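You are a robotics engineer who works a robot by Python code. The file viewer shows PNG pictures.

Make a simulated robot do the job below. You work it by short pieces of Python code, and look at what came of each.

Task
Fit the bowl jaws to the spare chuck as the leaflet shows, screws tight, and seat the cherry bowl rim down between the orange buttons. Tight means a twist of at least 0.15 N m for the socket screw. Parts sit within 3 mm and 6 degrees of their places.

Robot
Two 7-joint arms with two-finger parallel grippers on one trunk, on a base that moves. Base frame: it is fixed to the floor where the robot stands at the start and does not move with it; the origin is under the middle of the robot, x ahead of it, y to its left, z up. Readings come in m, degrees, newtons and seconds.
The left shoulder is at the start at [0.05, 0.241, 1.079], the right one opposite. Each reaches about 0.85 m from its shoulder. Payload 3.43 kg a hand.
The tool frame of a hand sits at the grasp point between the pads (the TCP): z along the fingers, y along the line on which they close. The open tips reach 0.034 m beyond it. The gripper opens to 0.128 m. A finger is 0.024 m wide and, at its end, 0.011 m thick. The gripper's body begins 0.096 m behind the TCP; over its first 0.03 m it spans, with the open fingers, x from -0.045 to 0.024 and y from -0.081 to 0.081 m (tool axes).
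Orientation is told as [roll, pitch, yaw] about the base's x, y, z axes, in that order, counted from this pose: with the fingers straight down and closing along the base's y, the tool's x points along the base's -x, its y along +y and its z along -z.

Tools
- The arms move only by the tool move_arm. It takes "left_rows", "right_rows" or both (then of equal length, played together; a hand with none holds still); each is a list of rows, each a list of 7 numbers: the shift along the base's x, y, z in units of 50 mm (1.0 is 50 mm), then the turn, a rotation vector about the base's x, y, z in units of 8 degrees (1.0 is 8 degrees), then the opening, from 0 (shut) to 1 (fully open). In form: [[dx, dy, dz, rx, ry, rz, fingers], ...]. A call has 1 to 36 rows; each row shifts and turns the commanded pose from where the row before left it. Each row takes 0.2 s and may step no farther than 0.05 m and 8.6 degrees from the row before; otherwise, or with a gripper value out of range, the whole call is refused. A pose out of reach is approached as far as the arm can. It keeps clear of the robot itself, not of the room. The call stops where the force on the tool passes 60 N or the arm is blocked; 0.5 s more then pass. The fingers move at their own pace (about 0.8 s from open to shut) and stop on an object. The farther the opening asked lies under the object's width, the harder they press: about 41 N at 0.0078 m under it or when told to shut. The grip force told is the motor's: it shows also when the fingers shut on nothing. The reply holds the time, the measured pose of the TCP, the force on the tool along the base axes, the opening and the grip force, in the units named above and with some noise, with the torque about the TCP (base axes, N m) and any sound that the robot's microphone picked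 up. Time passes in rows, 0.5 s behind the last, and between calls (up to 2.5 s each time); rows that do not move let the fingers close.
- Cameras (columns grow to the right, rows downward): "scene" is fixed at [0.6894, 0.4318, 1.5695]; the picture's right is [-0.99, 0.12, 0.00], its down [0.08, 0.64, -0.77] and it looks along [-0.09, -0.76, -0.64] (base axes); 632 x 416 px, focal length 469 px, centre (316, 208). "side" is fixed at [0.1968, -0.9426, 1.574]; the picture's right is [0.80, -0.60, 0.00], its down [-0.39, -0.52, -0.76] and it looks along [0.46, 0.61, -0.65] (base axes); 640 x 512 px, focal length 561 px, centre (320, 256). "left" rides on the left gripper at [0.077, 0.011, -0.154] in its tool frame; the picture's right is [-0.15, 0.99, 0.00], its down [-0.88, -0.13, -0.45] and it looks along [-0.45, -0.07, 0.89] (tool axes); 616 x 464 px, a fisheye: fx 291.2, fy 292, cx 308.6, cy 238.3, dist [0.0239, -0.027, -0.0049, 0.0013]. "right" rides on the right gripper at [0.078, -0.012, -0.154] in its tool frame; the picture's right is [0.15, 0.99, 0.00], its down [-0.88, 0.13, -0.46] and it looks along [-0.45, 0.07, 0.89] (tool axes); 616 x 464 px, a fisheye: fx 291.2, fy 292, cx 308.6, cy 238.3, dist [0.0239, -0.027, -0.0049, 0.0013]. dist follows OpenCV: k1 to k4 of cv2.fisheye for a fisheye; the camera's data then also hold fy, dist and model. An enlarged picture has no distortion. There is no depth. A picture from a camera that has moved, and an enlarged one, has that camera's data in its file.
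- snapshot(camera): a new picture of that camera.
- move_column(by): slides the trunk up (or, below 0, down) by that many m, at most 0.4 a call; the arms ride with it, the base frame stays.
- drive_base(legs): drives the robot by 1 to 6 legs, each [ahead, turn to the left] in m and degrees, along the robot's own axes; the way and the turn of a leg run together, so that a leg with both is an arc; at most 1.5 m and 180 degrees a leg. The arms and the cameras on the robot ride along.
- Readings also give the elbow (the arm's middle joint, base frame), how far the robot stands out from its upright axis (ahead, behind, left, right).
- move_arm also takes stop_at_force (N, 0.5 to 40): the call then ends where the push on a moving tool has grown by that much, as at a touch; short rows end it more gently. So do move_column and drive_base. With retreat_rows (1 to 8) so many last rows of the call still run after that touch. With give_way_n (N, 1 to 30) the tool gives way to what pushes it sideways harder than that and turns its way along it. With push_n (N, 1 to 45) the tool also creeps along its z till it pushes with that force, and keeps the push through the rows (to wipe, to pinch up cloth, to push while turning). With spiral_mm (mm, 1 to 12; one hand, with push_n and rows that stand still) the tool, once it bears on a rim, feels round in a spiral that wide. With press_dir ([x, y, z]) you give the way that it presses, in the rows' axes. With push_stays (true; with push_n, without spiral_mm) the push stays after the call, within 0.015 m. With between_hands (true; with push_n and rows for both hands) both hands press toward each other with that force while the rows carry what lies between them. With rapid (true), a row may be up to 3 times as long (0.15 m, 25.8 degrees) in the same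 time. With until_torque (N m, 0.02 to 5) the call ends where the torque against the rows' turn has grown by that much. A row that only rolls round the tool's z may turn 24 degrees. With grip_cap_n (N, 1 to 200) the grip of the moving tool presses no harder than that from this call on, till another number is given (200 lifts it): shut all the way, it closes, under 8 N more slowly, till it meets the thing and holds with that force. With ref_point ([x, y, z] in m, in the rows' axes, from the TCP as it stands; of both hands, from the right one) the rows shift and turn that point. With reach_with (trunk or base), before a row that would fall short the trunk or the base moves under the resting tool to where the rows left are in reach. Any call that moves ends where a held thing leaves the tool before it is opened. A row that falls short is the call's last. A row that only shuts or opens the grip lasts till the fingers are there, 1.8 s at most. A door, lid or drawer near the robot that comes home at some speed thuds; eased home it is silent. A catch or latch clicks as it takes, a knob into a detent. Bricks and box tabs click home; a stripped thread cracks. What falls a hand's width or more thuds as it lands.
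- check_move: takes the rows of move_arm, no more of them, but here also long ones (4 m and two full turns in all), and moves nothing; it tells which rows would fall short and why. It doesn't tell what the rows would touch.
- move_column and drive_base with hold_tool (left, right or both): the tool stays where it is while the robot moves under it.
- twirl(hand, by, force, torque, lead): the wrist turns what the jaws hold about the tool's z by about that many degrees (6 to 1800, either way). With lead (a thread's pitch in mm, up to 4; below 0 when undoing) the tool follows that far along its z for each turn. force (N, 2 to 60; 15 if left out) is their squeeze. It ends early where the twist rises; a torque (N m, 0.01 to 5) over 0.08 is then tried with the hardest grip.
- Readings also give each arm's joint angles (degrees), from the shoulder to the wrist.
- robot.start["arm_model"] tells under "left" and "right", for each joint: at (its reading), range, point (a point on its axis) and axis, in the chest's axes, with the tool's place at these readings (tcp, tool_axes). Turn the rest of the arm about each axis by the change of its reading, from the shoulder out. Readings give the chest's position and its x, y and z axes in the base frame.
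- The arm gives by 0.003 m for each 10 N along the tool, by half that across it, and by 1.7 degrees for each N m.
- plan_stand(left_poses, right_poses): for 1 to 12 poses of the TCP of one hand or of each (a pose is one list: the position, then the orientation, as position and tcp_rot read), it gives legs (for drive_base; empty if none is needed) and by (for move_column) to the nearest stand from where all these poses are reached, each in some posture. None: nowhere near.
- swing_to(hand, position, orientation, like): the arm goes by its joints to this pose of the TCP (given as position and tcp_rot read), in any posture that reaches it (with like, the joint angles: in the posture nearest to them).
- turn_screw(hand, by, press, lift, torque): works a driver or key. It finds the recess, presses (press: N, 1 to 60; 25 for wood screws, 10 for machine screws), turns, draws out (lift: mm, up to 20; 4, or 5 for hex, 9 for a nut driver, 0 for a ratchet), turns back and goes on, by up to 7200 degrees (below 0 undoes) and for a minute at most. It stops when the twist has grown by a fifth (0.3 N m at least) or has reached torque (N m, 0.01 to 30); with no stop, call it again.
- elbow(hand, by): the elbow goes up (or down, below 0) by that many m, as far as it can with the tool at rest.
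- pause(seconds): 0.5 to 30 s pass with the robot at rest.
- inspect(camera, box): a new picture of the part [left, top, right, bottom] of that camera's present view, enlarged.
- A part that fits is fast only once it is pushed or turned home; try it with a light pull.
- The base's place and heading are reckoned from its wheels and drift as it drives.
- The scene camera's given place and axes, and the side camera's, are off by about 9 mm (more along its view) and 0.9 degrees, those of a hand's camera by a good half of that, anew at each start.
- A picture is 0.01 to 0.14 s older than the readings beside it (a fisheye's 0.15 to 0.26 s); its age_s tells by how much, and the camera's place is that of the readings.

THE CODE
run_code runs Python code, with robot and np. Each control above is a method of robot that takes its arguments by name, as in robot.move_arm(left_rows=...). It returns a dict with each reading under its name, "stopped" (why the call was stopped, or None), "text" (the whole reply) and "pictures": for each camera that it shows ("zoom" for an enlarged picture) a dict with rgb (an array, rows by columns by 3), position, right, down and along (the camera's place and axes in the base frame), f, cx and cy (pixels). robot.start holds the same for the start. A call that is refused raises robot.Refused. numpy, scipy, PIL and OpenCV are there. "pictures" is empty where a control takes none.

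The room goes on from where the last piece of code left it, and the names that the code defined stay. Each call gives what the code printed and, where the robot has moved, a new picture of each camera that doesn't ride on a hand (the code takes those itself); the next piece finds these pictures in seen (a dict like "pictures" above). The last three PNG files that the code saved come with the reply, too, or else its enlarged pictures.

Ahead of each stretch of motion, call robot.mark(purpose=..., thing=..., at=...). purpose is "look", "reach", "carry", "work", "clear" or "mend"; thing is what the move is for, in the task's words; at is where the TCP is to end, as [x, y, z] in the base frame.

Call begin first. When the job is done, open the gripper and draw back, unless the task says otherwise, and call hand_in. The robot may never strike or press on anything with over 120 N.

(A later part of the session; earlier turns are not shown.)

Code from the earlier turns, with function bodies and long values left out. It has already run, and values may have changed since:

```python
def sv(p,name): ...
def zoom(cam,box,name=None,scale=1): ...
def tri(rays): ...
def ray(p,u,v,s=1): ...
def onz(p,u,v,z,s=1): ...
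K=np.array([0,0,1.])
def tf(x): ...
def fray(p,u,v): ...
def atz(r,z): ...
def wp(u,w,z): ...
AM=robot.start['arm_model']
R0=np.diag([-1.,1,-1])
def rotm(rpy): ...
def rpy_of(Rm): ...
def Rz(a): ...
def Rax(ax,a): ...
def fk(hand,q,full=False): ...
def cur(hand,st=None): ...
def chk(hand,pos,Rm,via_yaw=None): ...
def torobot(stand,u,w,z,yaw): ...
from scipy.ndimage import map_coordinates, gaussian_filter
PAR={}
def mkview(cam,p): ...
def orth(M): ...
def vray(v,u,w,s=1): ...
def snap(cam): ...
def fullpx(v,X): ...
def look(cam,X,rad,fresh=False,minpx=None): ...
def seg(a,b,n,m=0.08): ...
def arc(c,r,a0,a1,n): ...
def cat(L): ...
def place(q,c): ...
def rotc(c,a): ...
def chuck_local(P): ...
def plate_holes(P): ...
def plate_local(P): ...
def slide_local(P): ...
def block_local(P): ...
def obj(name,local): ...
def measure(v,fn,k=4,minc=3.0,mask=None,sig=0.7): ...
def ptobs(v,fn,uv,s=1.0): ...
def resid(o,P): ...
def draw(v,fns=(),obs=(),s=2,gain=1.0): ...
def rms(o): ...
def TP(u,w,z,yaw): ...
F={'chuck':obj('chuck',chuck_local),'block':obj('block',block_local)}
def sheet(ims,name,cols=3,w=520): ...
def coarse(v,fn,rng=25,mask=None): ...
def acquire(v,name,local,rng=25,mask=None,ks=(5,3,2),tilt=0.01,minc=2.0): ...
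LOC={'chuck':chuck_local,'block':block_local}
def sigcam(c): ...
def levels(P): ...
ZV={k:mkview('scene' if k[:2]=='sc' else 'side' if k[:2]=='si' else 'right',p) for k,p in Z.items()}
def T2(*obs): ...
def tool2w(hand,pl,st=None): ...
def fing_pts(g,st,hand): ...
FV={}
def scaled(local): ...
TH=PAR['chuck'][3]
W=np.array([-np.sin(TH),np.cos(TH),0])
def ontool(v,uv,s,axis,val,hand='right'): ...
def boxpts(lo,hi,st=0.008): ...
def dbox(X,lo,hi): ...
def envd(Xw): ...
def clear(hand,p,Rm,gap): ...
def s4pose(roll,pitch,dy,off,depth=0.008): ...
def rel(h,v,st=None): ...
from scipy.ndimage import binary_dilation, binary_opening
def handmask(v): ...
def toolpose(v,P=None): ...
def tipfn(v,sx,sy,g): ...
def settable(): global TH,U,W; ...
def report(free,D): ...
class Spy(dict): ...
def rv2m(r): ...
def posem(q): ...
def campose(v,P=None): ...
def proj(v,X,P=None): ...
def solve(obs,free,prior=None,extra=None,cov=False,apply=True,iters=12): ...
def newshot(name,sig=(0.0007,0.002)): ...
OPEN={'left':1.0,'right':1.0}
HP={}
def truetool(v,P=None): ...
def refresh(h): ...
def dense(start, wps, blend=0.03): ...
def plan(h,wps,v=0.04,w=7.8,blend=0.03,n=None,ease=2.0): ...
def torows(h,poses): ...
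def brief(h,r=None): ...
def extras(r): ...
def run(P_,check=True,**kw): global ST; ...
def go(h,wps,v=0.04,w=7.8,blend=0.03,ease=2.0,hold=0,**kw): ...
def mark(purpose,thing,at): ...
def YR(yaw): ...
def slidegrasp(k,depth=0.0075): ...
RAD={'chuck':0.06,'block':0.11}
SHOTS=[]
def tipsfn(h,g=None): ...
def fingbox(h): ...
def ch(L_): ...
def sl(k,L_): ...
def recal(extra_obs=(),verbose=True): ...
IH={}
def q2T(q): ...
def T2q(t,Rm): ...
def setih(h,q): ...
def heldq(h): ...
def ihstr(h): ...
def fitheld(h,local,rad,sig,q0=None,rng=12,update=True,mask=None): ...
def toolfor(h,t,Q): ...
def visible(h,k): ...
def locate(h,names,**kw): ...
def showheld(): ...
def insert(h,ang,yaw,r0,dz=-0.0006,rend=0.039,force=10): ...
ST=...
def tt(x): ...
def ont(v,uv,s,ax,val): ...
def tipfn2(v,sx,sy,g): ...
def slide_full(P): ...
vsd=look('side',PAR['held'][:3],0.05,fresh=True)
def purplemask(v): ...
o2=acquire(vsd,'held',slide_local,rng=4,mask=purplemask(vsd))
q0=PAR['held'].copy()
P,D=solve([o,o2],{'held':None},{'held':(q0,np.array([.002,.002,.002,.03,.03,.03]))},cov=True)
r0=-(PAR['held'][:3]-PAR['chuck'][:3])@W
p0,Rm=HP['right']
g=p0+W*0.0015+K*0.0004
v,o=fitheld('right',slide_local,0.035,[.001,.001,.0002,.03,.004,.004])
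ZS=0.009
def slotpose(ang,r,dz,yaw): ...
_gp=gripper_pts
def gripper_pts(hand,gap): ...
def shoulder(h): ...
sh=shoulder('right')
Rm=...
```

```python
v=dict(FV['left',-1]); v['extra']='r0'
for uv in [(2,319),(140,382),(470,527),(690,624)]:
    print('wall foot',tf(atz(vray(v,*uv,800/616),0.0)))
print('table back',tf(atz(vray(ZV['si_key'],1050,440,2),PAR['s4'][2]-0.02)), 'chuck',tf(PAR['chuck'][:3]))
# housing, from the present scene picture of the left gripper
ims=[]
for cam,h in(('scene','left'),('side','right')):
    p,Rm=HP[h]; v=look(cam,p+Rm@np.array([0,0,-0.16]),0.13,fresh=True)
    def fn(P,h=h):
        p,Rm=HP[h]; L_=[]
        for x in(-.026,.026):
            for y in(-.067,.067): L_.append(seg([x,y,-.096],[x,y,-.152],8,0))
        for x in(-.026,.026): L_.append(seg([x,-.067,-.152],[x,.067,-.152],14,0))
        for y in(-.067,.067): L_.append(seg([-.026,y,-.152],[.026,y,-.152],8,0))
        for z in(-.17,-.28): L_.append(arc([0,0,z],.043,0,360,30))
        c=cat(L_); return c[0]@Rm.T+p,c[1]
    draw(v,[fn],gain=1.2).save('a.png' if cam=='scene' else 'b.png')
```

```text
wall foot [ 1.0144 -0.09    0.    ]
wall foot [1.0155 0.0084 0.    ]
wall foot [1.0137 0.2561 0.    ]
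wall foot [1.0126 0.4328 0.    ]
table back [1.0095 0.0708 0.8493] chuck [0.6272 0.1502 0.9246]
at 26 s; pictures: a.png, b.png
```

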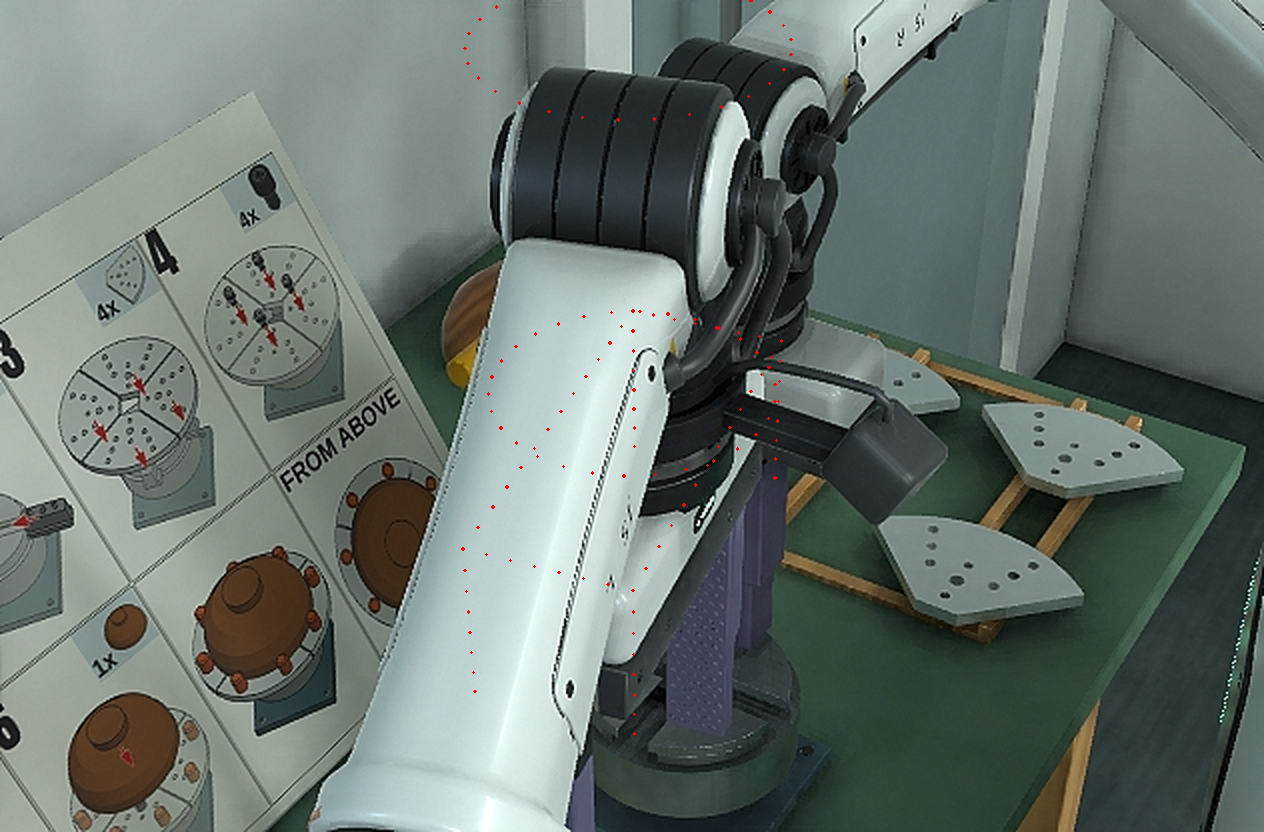

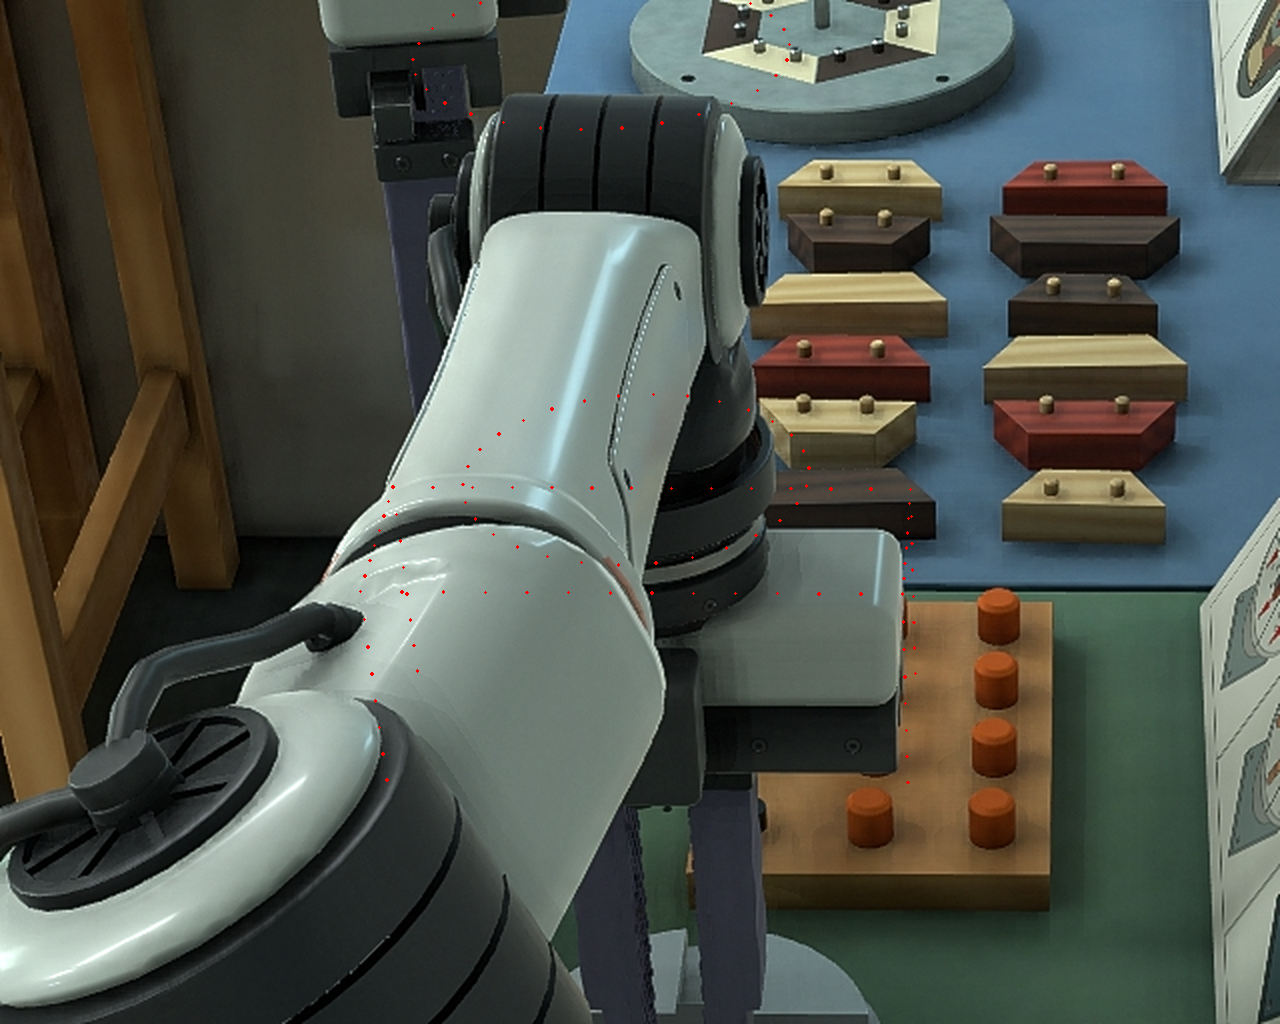

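```python
def gripper_pts(hand,gap):
    cy=-0.012 if hand=='right' else 0.011; hy=max(0.066,gap/2+0.017)
    t=np.linspace(0,2*np.pi,24,endpoint=False)
    return {'body':boxpts([-.025,-hy,-.14],[.025,hy,-.096]),'box':boxpts([-.055,-.02,-.152],[-.024,.02,-.1]),'cam':boxpts([.062,cy-.018,-.19],[.105,cy+.018,-.138]),
      'wrist':np.vstack([np.c_[r*np.cos(t),r*np.sin(t),z+0*t] for z in np.arange(-.27,-.139,.01) for r in [0.052 if z<-.2 else 0.041]]),'fing':boxpts([-.013,-gap/2-.018,-.096],[.013,gap/2+.018,0.0]),'tip':boxpts([-.013,-gap/2-.012,0],[.013,gap/2+.012,.034])}
res=[]
for off in(-0.022,0,0.022):
  for roll in(6,8,10,12):
    b=[]
    for pitch in range(-2,20,2):
      for dy in(-6,0,6):
        p,Rm=s4pose(roll,pitch,dy,off,0.010 if off else 0.005); c=sorted(clear('right',p,Rm,0.032)+clear('right',p-Rm[:,2]*0.019,Rm,0.032),key=lambda t:t[1]); reach=np.linalg.norm(p-Rm[:,2]*0.255-sh)
        if reach<0.602: b.append((round(c[0][1]*1000),pitch,dy,round(reach,3),[(k,round(d*1000)) for k,d in c[:4]]))
    b.sort(reverse=True); print(off,roll,b[0]); print('      ',[x for x in b if x[2]==0][0])
```

```text
-0.022 6 (5, 4, 6, np.float64(0.597), [(('body', 'leaf'), 5), (('wrist', 'leaf'), 6), (('wrist', 'leaf'), 11), (('body', 'leaf'), 15)])
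       (3, 4, 0, np.float64(0.596), [(('wrist', 'leaf'), 3), (('body', 'leaf'), 7), (('wrist', 'leaf'), 9), (('body', 'leaf'), 17)])
-0.022 8 (12, 2, 0, np.float64(0.598), [(('body', 'leaf'), 12), (('wrist', 'leaf'), 13), (('wrist', 'leaf'), 18), (('body', 'leaf'), 21)])
       (12, 2, 0, np.float64(0.598), [(('body', 'leaf'), 12), (('wrist', 'leaf'), 13), (('wrist', 'leaf'), 18), (('body', 'leaf'), 21)])
-0.022 10 (18, 0, -6, np.float64(0.596), [(('body', 'leaf'), 18), (('wrist', 'leaf'), 22), (('cam', 'leaf'), 23), (('wrist', 'leaf'), 25)])
       (16, 0, 0, np.float64(0.6), [(('body', 'leaf'), 16), (('wrist', 'leaf'), 24), (('body', 'leaf'), 25), (('box', 'wall'), 27)])
-0.022 12 (23, -2, -6, np.float64(0.596), [(('body', 'leaf'), 23), (('box', 'wall'), 29), (('body', 'wall'), 29), (('body', 'key'), 29)])
       (21, -2, 0, np.float64(0.602), [(('body', 'leaf'), 21), (('box', 'wall'), 25), (('box', 'wall'), 26), (('body', 'leaf'), 29)])
0 6 (8, 8, 6, np.float64(0.598), [(('wrist', 'leaf'), 8), (('body', 'leaf'), 12), (('wrist', 'leaf'), 16), (('box', 'wall'), 19)])
       (4, 10, 0, np.float64(0.59), [(('wrist', 'leaf'), 4), (('wrist', 'leaf'), 8), (('body', 'leaf'), 9), (('cam', 'leaf'), 16)])
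0 8 (16, 6, 6, np.float64(0.601), [(('body', 'leaf'), 16), (('box', 'wall'), 16), (('wrist', 'leaf'), 18), (('box', 'wall'), 19)])
       (15, 6, 0, np.float64(0.6), [(('wrist', 'leaf'), 15), (('box', 'wall'), 18), (('body', 'leaf'), 18), (('box', 'wall'), 21)])
0 10 (18, 6, -6, np.float64(0.592), [(('cam', 'leaf'), 18), (('wrist', 'leaf'), 19), (('body', 'leaf'), 19), (('body', 'wall'), 22)])
       (17, 6, 0, np.float64(0.594), [(('body', 'leaf'), 17), (('box', 'wall'), 20), (('wrist', 'leaf'), 22), (('box', 'wall'), 24)])
0 12 (21, 4, -6, np.float64(0.592), [(('body', 'wall'), 21), (('box', 'wall'), 21), (('body', 'leaf'), 24), (('body', 'wall'), 24)])
       (18, 4, 0, np.float64(0.596), [(('box', 'wall'), 18), (('box', 'wall'), 21), (('body', 'leaf'), 21), (('body', 'wall'), 23)])
0.022 6 (9, 12, 6, np.float64(0.598), [(('box', 'wall'), 9), (('wrist', 'leaf'), 10), (('tip', 'wall'), 13), (('box', 'wall'), 13)])
       (4, 12, 0, np.float64(0.599), [(('wrist', 'leaf'), 4), (('wrist', 'leaf'), 7), (('box', 'wall'), 10), (('tip', 'wall'), 11)])
0.022 8 (13, 16, 6, np.float64(0.576), [(('tip', 'wall'), 13), (('body', 'leaf'), 14), (('wrist', 'leaf'), 15), (('tip', 'wall'), 19)])
       (11, 12, 0, np.float64(0.593), [(('tip', 'wall'), 11), (('box', 'wall'), 12), (('wrist', 'leaf'), 12), (('wrist', 'leaf'), 16)])
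0.022 10 (13, 16, 6, np.float64(0.571), [(('body', 'leaf'), 13), (('tip', 'wall'), 14), (('tip', 'wall'), 20), (('box', 'wall'), 22)])
       (12, 18, 0, np.float64(0.564), [(('tip', 'wall'), 12), (('body', 'leaf'), 12), (('wrist', 'leaf'), 14), (('cam', 'leaf'), 16)])
0.022 12 (13, 14, 6, np.float64(0.574), [(('tip', 'wall'), 13), (('body', 'leaf'), 16), (('box', 'wall'), 19), (('tip', 'wall'), 19)])
       (12, 16, 0, np.float64(0.565), [(('tip', 'wall'), 12), (('body', 'leaf'), 15), (('tip', 'wall'), 18), (('fing', 'wall'), 20)])
at 26 s; pictures: none, as the robot has not moved
```

```python
def lean(yaw,roll,pitch):
    a=Rz(np.degrees(TH)+yaw)[:,0]; n=np.cross(K,a)
    return Rax(a,roll)@Rax(n,-pitch)@YR(yaw)
def tipw(u,w,z,yaw,roll,pitch,o):
    Rm=lean(yaw,roll,pitch); return wp(u,w,z)-Rm[:,2]*0.034,Rm,o
def audit(h,poses,gap=None):
    s=shoulder(h)
    for i,(p,Rm,o) in enumerate(poses):
        c=clear(h,p,Rm,gap or max(o*0.128,0.016)); print(i,np.round(tf(p+Rm[:,2]*0.034),3),'reach %.3f'%np.linalg.norm(p-Rm[:,2]*0.236-s),[(k,round(d*1000)) for k,d in c[:2]])
g4,R4=s4pose(10,1,0,-0.022,0.010); t4=tf(g4+R4[:,2]*0.034); y4=np.degrees(PAR['s4'][3]-TH); print(t4,y4)
p0,Rm=HP['right']; o=0.26
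wps=[(p0+K*0.03,Rm,o),tipw(0.77,-0.01,1.0,-50,6,6,o),tipw(0.895,-0.015,0.995,y4,15,8,o),tipw(0.932,0.012,0.925,y4,15,2,o),tipw(t4[0]-0.001,t4[1]-0.003,t4[2]+0.024,y4,12,1,o)]
OPEN['right']=o; pp=plan('right',wps,v=0.035,blend=[0.02,0.06,0.04,0.02]); OPEN['right']=0
pp=[(p0,Rm,o)]+pp
audit('right',pp)
print(robot.check_move(right_rows=torows('right',pp+[(g4,R4,o)]))['text'])
```

```text
[0.9406 0.031  0.8593] -27.24942864946658
0 [0.627 0.112 0.928] reach 0.393 [(('tip', 'leaf'), 149), (('fing', 'leaf'), 160)]
1 [0.627 0.112 0.94 ] reach 0.397 [(('tip', 'leaf'), 155), (('fing', 'leaf'), 166)]
2 [0.639 0.102 0.962] reach 0.406 [(('tip', 'leaf'), 155), (('fing', 'key'), 166)]
3 [0.665 0.08  0.969] reach 0.412 [(('tip', 'leaf'), 135), (('tip', 'key'), 136)]
4 [0.691 0.058 0.977] reach 0.420 [(('tip', 'key'), 108), (('fing', 'key'), 116)]
5 [0.716 0.035 0.984] reach 0.429 [(('tip', 'key'), 84), (('fing', 'key'), 97)]
6 [0.743 0.015 0.991] reach 0.441 [(('tip', 'key'), 63), (('fing', 'key'), 83)]
7 [ 0.774 -0.001  0.996] reach 0.456 [(('tip', 'key'), 43), (('fing', 'key'), 73)]
8 [ 0.807 -0.01   0.998] reach 0.475 [(('tip', 'key'), 33), (('tip', 'leaf'), 65)]
9 [ 0.842 -0.013  0.997] reach 0.496 [(('tip', 'key'), 23), (('tip', 'leaf'), 53)]
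10 [ 0.876 -0.013  0.993] reach 0.520 [(('tip', 'key'), 19), (('fing', 'key'), 46)]
11 [ 0.904 -0.007  0.975] reach 0.543 [(('tip', 'key'), 33), (('fing', 'key'), 40)]
12 [0.92  0.004 0.947] reach 0.561 [(('body', 'leaf'), 25), (('fing', 'key'), 42)]
13 [0.933 0.015 0.918] reach 0.578 [(('body', 'leaf'), 13), (('box', 'wall'), 44)]
14 [0.938 0.024 0.893] reach 0.588 [(('body', 'leaf'), 7), (('box', 'wall'), 35)]
15 [0.94  0.028 0.883] reach 0.591 [(('body', 'leaf'), 11), (('wrist', 'leaf'), 31)]
every row is in reach
at 26 s; pictures: scene, side
```

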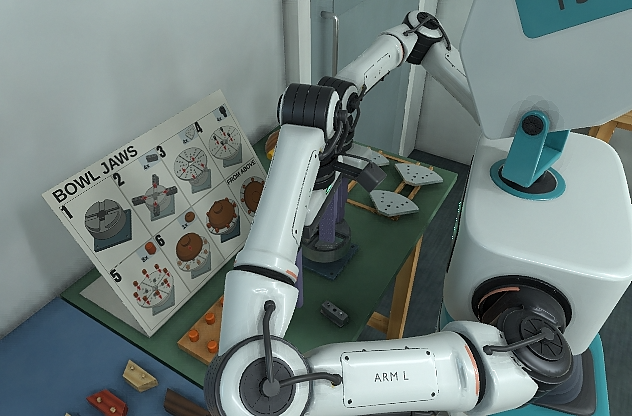

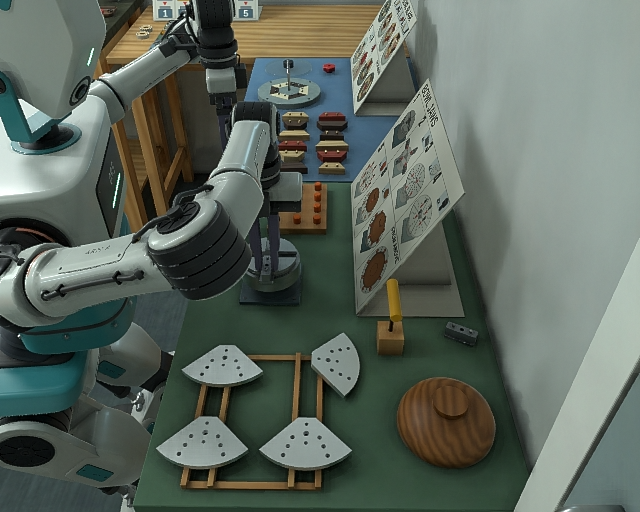

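```python
g4,R4=s4pose(11,0,0,-0.022,0.010); t4=tf(g4+R4[:,2]*0.034)
wps=[(p0+K*0.03,Rm,o),tipw(0.77,-0.015,1.005,-50,6,4,o),tipw(0.91,-0.025,1.005,y4,15,6,o),tipw(0.942,0.002,0.925,y4,17,-1,o),tipw(t4[0]+0.001,t4[1]-0.004,t4[2]+0.024,y4,14,-1.5,o)]
OPEN['right']=o; pp=plan('right',wps,v=0.035,blend=[0.02,0.06,0.035,0.02]); OPEN['right']=0
pp=[(p0,Rm,o)]+pp
audit('right',pp+[(g4,R4,o)])
print(robot.check_move(right_rows=torows('right',pp+[(g4,R4,o)]))['text'])
```

```text
0 [0.627 0.112 0.928] reach 0.393 [(('tip', 'leaf'), 149), (('fing', 'leaf'), 160)]
1 [0.627 0.112 0.94 ] reach 0.397 [(('tip', 'leaf'), 155), (('fing', 'leaf'), 166)]
2 [0.638 0.102 0.962] reach 0.405 [(('tip', 'leaf'), 155), (('fing', 'key'), 166)]
3 [0.663 0.08  0.97 ] reach 0.411 [(('tip', 'leaf'), 137), (('tip', 'key'), 138)]
4 [0.688 0.058 0.978] reach 0.419 [(('tip', 'key'), 111), (('fing', 'key'), 118)]
5 [0.713 0.036 0.986] reach 0.429 [(('tip', 'key'), 88), (('fing', 'key'), 100)]
6 [0.738 0.014 0.994] reach 0.441 [(('tip', 'key'), 68), (('fing', 'key'), 88)]
7 [ 0.767 -0.003  1.   ] reach 0.458 [(('tip', 'key'), 50), (('fing', 'key'), 78)]
8 [ 0.799 -0.015  1.004] reach 0.478 [(('tip', 'key'), 40), (('fing', 'key'), 74)]
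9 [ 0.833 -0.02   1.005] reach 0.500 [(('tip', 'key'), 33), (('tip', 'leaf'), 63)]
10 [ 0.868 -0.022  1.005] reach 0.525 [(('tip', 'key'), 28), (('tip', 'leaf'), 59)]
11 [ 0.901 -0.022  0.999] reach 0.550 [(('tip', 'key'), 40), (('fing', 'leaf'), 60)]
12 [ 0.922 -0.015  0.975] reach 0.568 [(('body', 'leaf'), 49), (('tip', 'key'), 51)]
13 [ 0.934 -0.005  0.945] reach 0.581 [(('body', 'leaf'), 37), (('box', 'wall'), 42)]
14 [0.942 0.008 0.915] reach 0.592 [(('box', 'wall'), 30), (('body', 'leaf'), 31)]
15 [0.942 0.022 0.892] reach 0.596 [(('body', 'leaf'), 21), (('box', 'wall'), 28)]
16 [0.942 0.027 0.883] reach 0.597 [(('body', 'leaf'), 19), (('box', 'wall'), 27)]
17 [0.941 0.031 0.859] reach 0.597 [(('body', 'leaf'), 25), (('box', 'wall'), 28)]
every row is in reach
at 26 s; pictures: scene, side
```

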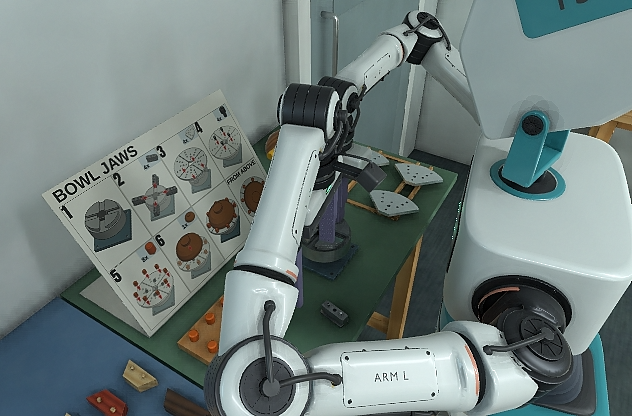

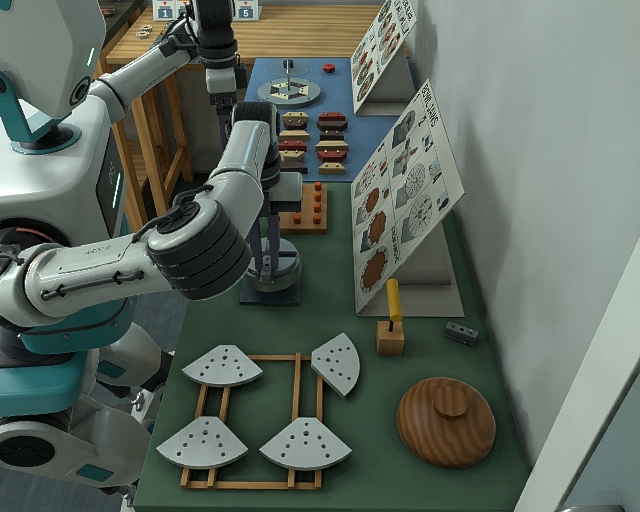

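```python
def release(h,o,thing):
    p,Rm=HP[h]; hp=HP[h]; mark('clear',thing,p); r=run({h:[(p,Rm,o)]},check=False); HP[h]=hp; return r
release('right',0.26,'jaw slide')
wps=[(p0+K*0.03,Rm,o),tipw(0.77,-0.015,1.005,-50,6,4,o),tipw(0.91,-0.025,1.005,y4,15,6,o),tipw(0.940,0.0,0.93,y4,17,-1,o),tipw(0.942,0.016,0.902,y4,15.5,-1.3,o)]
mark('reach','far jaw slide',g4)
go('right',wps,v=0.035,blend=[0.02,0.06,0.035,0.015],hold=3)
vs=locate('right',['s4','pD','pC','pA'],keep=False,rng=30)
draw(vs['s4'],[F['s4'],tipsfn('right')],gain=2).save('a.png')
v=look('side',wp(0.93,0.03,1.0),0.17,fresh=True); draw(v,gain=1.3).save('b.png')
print(clear('right',*HP['right'],0.034))
```

```text
> right joints allow a turn about the tool's z of: [210.0, -170.0]
right tf [0.627  0.1116 0.9631] rot [0.1, -1.6, -127.6] F [-0.1, -0.39, 0.01] T [0.03, 0.0, -0.02] gap 0.0335 0.1 q [117.4, 27.0, -98.9, 107.7, -65.6, 88.3, -1.4] chest z 1.0797
  miss mm [-0.81 -1.08 -0.78] deg [0.01 0.06 0.01]
  > right joints allow a turn about the tool's z of: [300.0, -40.0]
right tf [0.9373 0.0083 0.9347] rot [15.1, 1.2, -64.6] F [-0.01, 0.13, 0.05] T [-0.01, -0.03, 0.02] gap 0.0335 0.0 q [98.0, 22.1, -89.6, 35.1, -78.1, 87.1, -128.9] chest z 1.0792
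  miss mm [-0.4   1.57 -0.62] deg [-0.29  0.4   0.01]
shot13 corr [-0.71  0.34  0.55  2.22 -0.4   1.36] sd [0.44 0.45 0.41 1.92 2.19 1.23] {'s4': ((54, 0.13), 0.23)} 
  tool [0.9372 0.0094 0.9346] [ 15.0973   1.2705 -26.8237] reading-tool [ 0.11 -1.1   0.08]
[(('body', 'leaf'), np.float64(0.023309213807305183)), (('box', 'wall'), np.float64(0.029461418960307406)), (('body', 'wall'), np.float64(0.035555156119506104))]
at 31 s; pictures: scene, side, a.png, b.png
```

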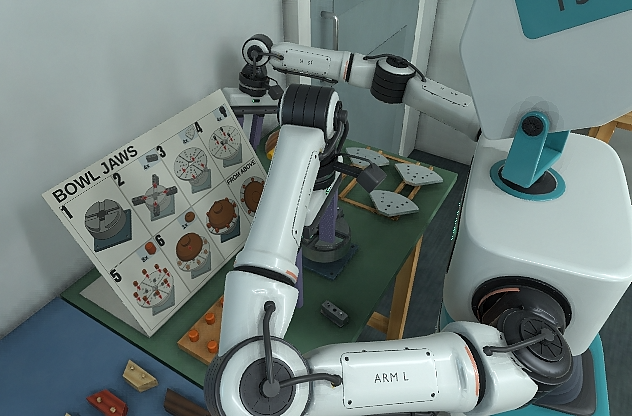

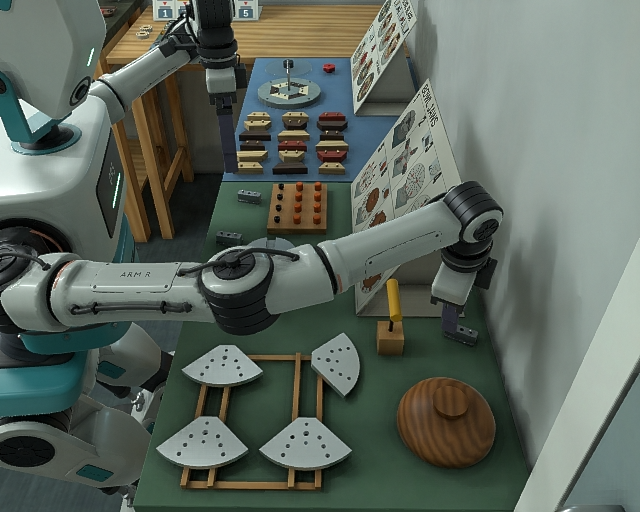

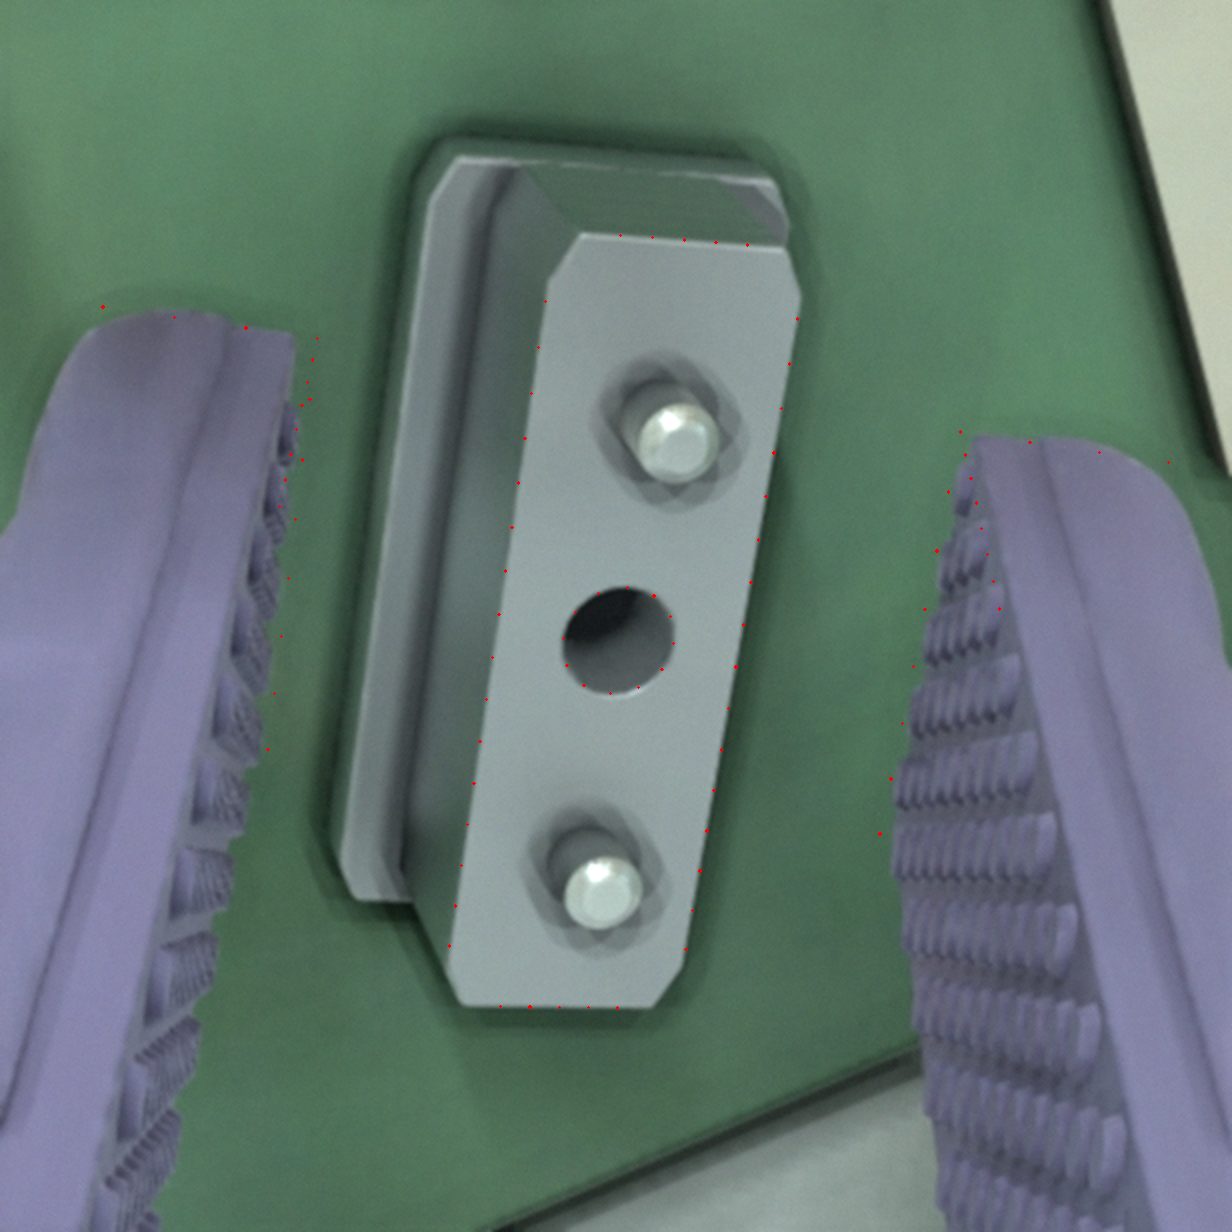

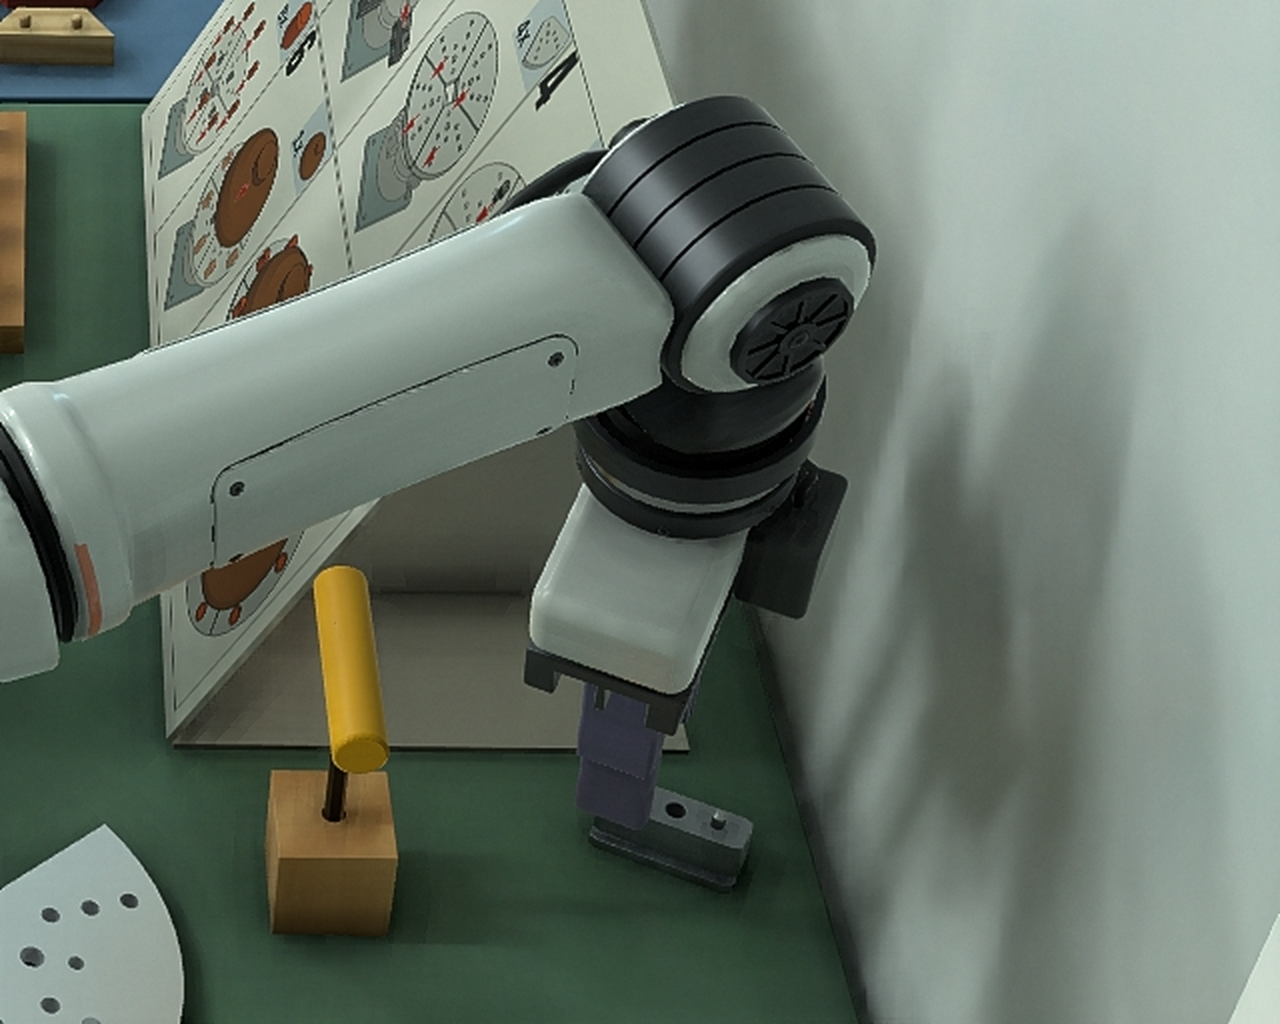

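```python
g4,R4=s4pose(9.5,0,0,-0.0225,0.010); n4=Rz(np.degrees(PAR['s4'][3]))[:,1]; g4=g4+n4*0.0008; t4=tf(g4+R4[:,2]*0.034)
p=plan('right',[tipw(t4[0]+0.0005,t4[1]-0.003,t4[2]+0.022,y4,13.5,-1.2,o),(g4,R4,o)],v=0.012,w=2.5,blend=0.01,ease=1.5)
audit('right',p)
p+=[p[-1],(g4,R4,0.0),(g4,R4,0.0),(g4,R4,0.0)]
mark('reach','far jaw slide',g4)
run({'right':p})
nm=newshot('shot%d'%len(SHOTS)); SHOTS.append(dict(h='right',name=nm,obs=[],st=ST))
v=look('right',PAR['s4'][:3],0.04); draw(v,[F['s4'],tipsfn('right')],gain=2).save('a.png')
vsd=look('side',PAR['s4'][:3],0.05,fresh=True); draw(vsd,[F['s4']],gain=2).save('b.png')
```

```text
0 [0.941 0.02  0.898] reach 0.595 [(('body', 'leaf'), 22), (('box', 'wall'), 29)]
1 [0.941 0.024 0.89 ] reach 0.596 [(('body', 'leaf'), 18), (('box', 'wall'), 28)]
2 [0.941 0.028 0.881] reach 0.597 [(('body', 'leaf'), 17), (('box', 'wall'), 28)]
3 [0.941 0.03  0.872] reach 0.599 [(('body', 'leaf'), 21), (('box', 'wall'), 27)]
4 [0.941 0.031 0.863] reach 0.601 [(('body', 'leaf'), 24), (('wrist', 'leaf'), 25)]
5 [0.941 0.032 0.859] reach 0.601 [(('wrist', 'leaf'), 21), (('body', 'leaf'), 25)]
  > right joints allow a turn about the tool's z of: [300.0, -40.0]
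right tf [0.9368 0.0273 0.8935] rot [9.8, 0.0, -64.8] F [-0.12, -0.15, 1.08] T [-0.06, 0.06, 0.05] gap 0.0155 41.2 q [95.0, 15.2, -92.2, 28.4, -80.7, 86.2, -129.1] chest z 1.0792
  miss mm [ 0.75  1.13 -1.03] deg [ 0.16 -0.22  0.18]
at 34 s; pictures: scene, side, a.png, b.png
```

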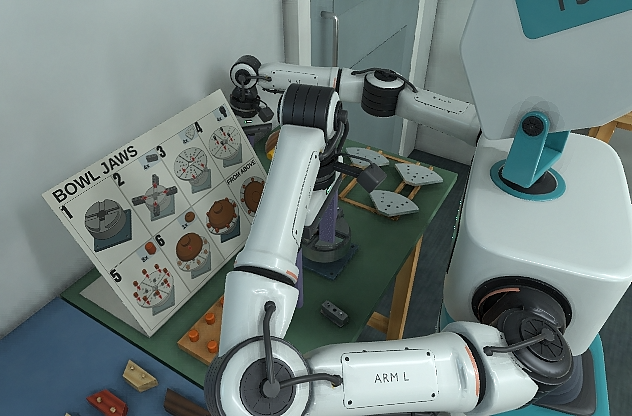

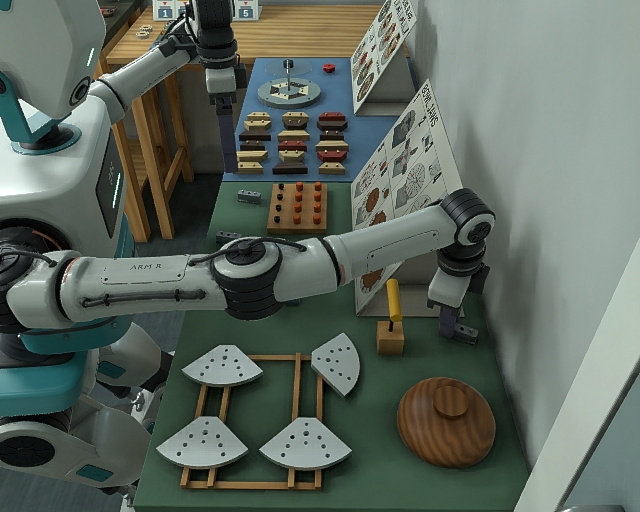

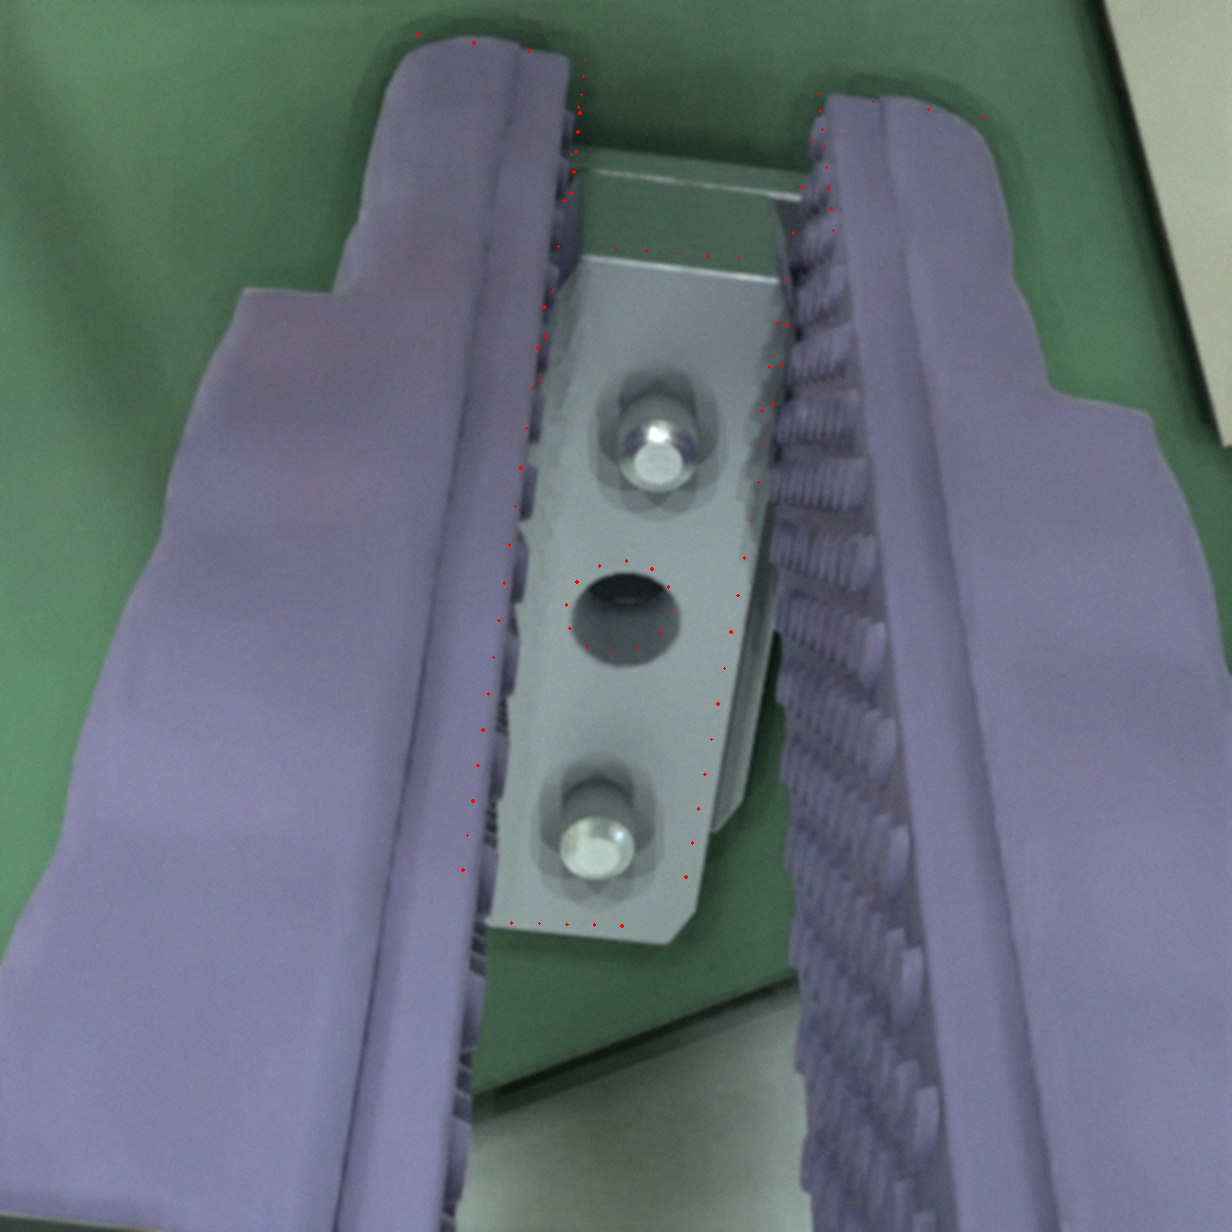

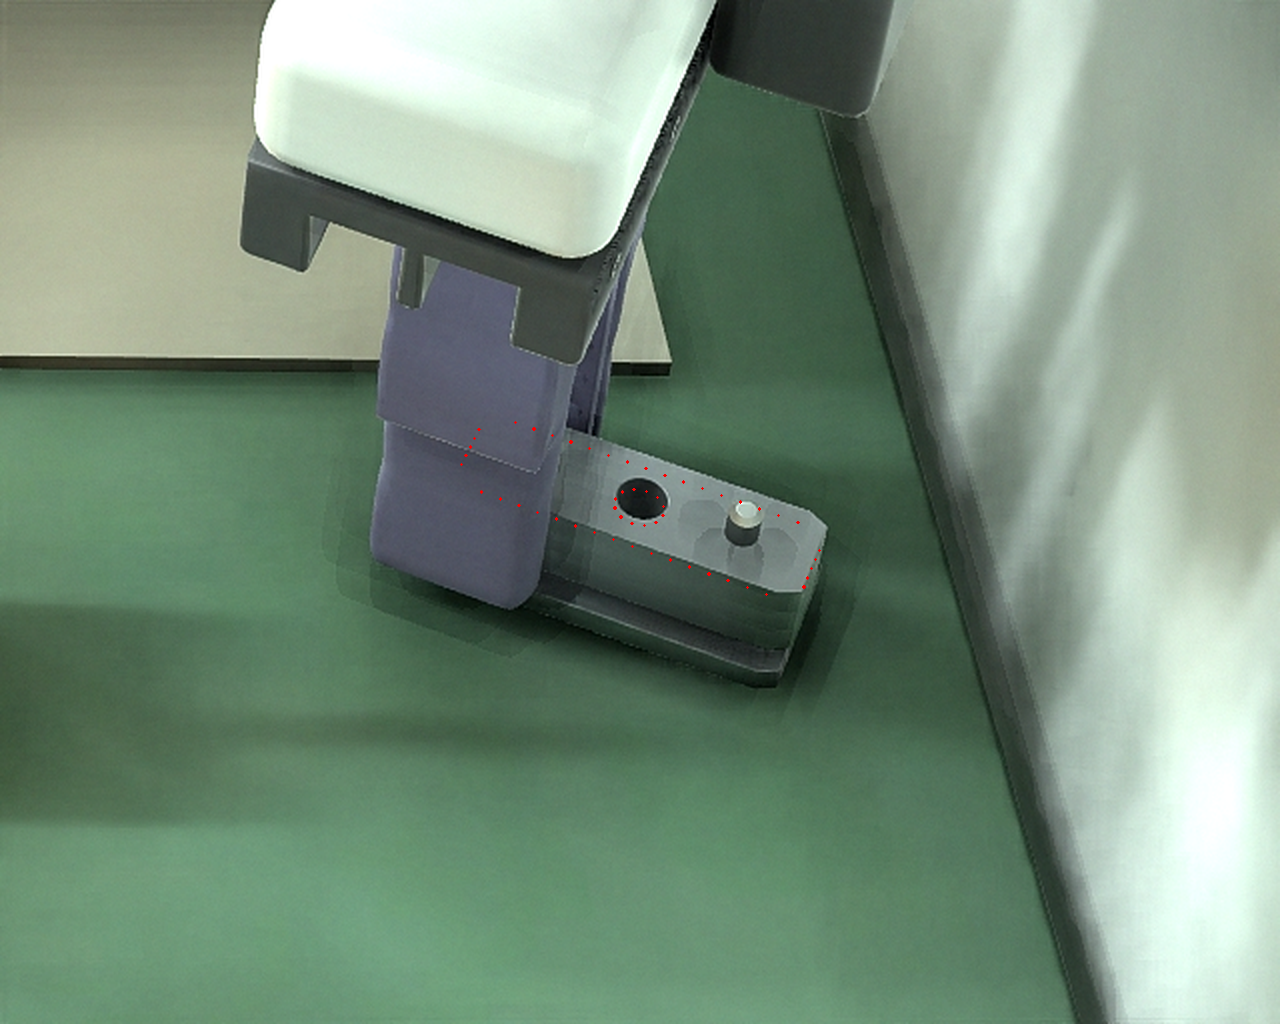

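```python
IH['right']=(np.array([-0.0232,0,0.0238]),R0.copy())
v,o_=fitheld('right',slide_local,0.04,[.002,.0003,.001,.005,.004,.004])
hv=toolfor('right',*slotpose(180,0.026+0.0535,0.004,0))
wps=[tipw(t4[0]+0.001,t4[1]-0.006,t4[2]+0.015,y4,14,-1.2,0),tipw(0.940,-0.002,0.93,y4,17,-1,0),tipw(0.91,-0.028,1.015,y4,15,5,0),tipw(0.76,-0.005,1.015,-18,6,2,0),tipw(0.55,0.11,0.975,-2,0,0,0),(hv[0],hv[1],0)]
p=plan('right',wps,v=0.035,w=5,blend=[0.008,0.03,0.035,0.06,0.04]); audit('right',p)
mark('carry','far jaw slide',toolfor('right',*slotpose(180,0.04,0,0))[0])
run({'right':p+[p[-1]]*3})
vs=locate('right',['chuck','j_R','s1','pA','block'],keep=False)
v,o_=fitheld('right',slide_local,0.04,[.001,.0003,.001,.01,.01,.01]); showheld()
draw(v,[obj('held',slide_local),F['chuck']],gain=2.5).save('a.png')
vsd=look('side',PAR['held'][:3],0.05,fresh=True); draw(vsd,[obj('held',slide_local),F['chuck']],gain=2).save('b.png')
vsc=look('scene',PAR['held'][:3],0.05,fresh=True); draw(vsc,[obj('held',slide_local),F['chuck']],gain=2).save('c.png')
```

```text
held (37, 0.24) (37, 0.2) move mm [-0.25 -0.04  1.61] deg [ 0.56 -0.04  0.04] sd [0.15 0.13 0.32 1.9  3.3  3.81]
inhand [-22.99   0.12  22.19] rot [-0.05 -0.02  0.57]
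0 [0.941 0.03  0.865] reach 0.599 [(('body', 'leaf'), 24), (('box', 'wall'), 26)]
1 [0.941 0.02  0.886] reach 0.594 [(('body', 'leaf'), 23), (('box', 'wall'), 29)]
2 [0.94  0.005 0.917] reach 0.591 [(('box', 'wall'), 32), (('body', 'leaf'), 33)]
3 [ 0.933 -0.007  0.948] reach 0.584 [(('body', 'leaf'), 40), (('box', 'wall'), 42)]
4 [ 0.923 -0.017  0.979] reach 0.574 [(('body', 'leaf'), 52), (('box', 'wall'), 57)]
5 [ 0.905 -0.024  1.007] reach 0.561 [(('tip', 'key'), 53), (('fing', 'leaf'), 70)]
6 [ 0.872 -0.022  1.015] reach 0.539 [(('tip', 'key'), 42), (('tip', 'leaf'), 67)]
7 [ 0.837 -0.017  1.015] reach 0.516 [(('tip', 'key'), 42), (('tip', 'leaf'), 73)]
8 [ 0.802 -0.011  1.015] reach 0.494 [(('tip', 'key'), 50), (('tip', 'leaf'), 82)]
9 [ 0.768 -0.002  1.013] reach 0.471 [(('tip', 'key'), 66), (('fing', 'key'), 94)]
10 [0.736 0.01  1.01 ] reach 0.449 [(('tip', 'key'), 89), (('fing', 'key'), 111)]
11 [0.705 0.025 1.005] reach 0.428 [(('tip', 'key'), 114), (('fing', 'key'), 131)]
12 [0.675 0.041 0.999] reach 0.408 [(('tip', 'key'), 142), (('tip', 'leaf'), 153)]
13 [0.646 0.058 0.993] reach 0.391 [(('tip', 'key'), 173), (('tip', 'leaf'), 177)]
14 [0.616 0.074 0.988] reach 0.375 [(('tip', 'leaf'), 200), (('tip', 'key'), 203)]
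15 [0.586 0.09  0.982] reach 0.362 [(('tip', 'leaf'), 223), (('tip', 'key'), 233)]
16 [0.558 0.108 0.972] reach 0.352 [(('tip', 'leaf'), 243), (('fing', 'leaf'), 260)]
17 [0.539 0.128 0.953] reach 0.345 [(('tip', 'leaf'), 253), (('fing', 'leaf'), 268)]
18 [0.529 0.144 0.933] reach 0.343 [(('tip', 'leaf'), 255), (('fing', 'leaf'), 268)]
19 [0.525 0.15  0.926] reach 0.342 [(('tip', 'leaf'), 257), (('fing', 'leaf'), 268)]
  > right joints allow a turn about the tool's z of: [290.0, -110.0]
right tf [0.5235 0.1488 0.9614] rot [-0.2, -0.1, -38.6] F [0.02, 0.13, -1.68] T [0.02, -0.02, -0.01] gap 0.0155 41.4 q [114.8, 19.3, -88.9, 119.5, -65.0, 86.8, -68.9] chest z 1.081
  miss mm [ 0.72 -0.51  1.  ] deg [-0.28  0.13 -0.26]
shot15 corr [-0.94  0.27 -0.07  1.33 -1.41 -0.39] sd [0.12 0.18 0.09 0.59 0.51 0.17] {'s1': ((54, 0.11), 0.28), 'pA': ((170, 0.25), 0.27), 'block': ((36, 0.06), 0.35)} 
  tool [0.5246 0.1497 0.9608] [-0.1364 -0.0712 -0.8523] reading-tool [-1.12 -0.82  0.61]
held (35, 0.4) (35, 0.41) move mm [ 0.17  0.03 -0.21] deg [-0.23  0.21  0.15] sd [0.23 0.13 0.48 2.4  7.56 6.92]
inhand [-23.16   0.16  22.39] rot [0.03 0.23 0.34]
held rel chuck [-79.4272  -0.7612  13.7988] yaw -0.5168404010003184 tilt(u,w) [-0.1086  0.1578]
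at 39 s; pictures: scene, side, a.png, b.png, c.png
```

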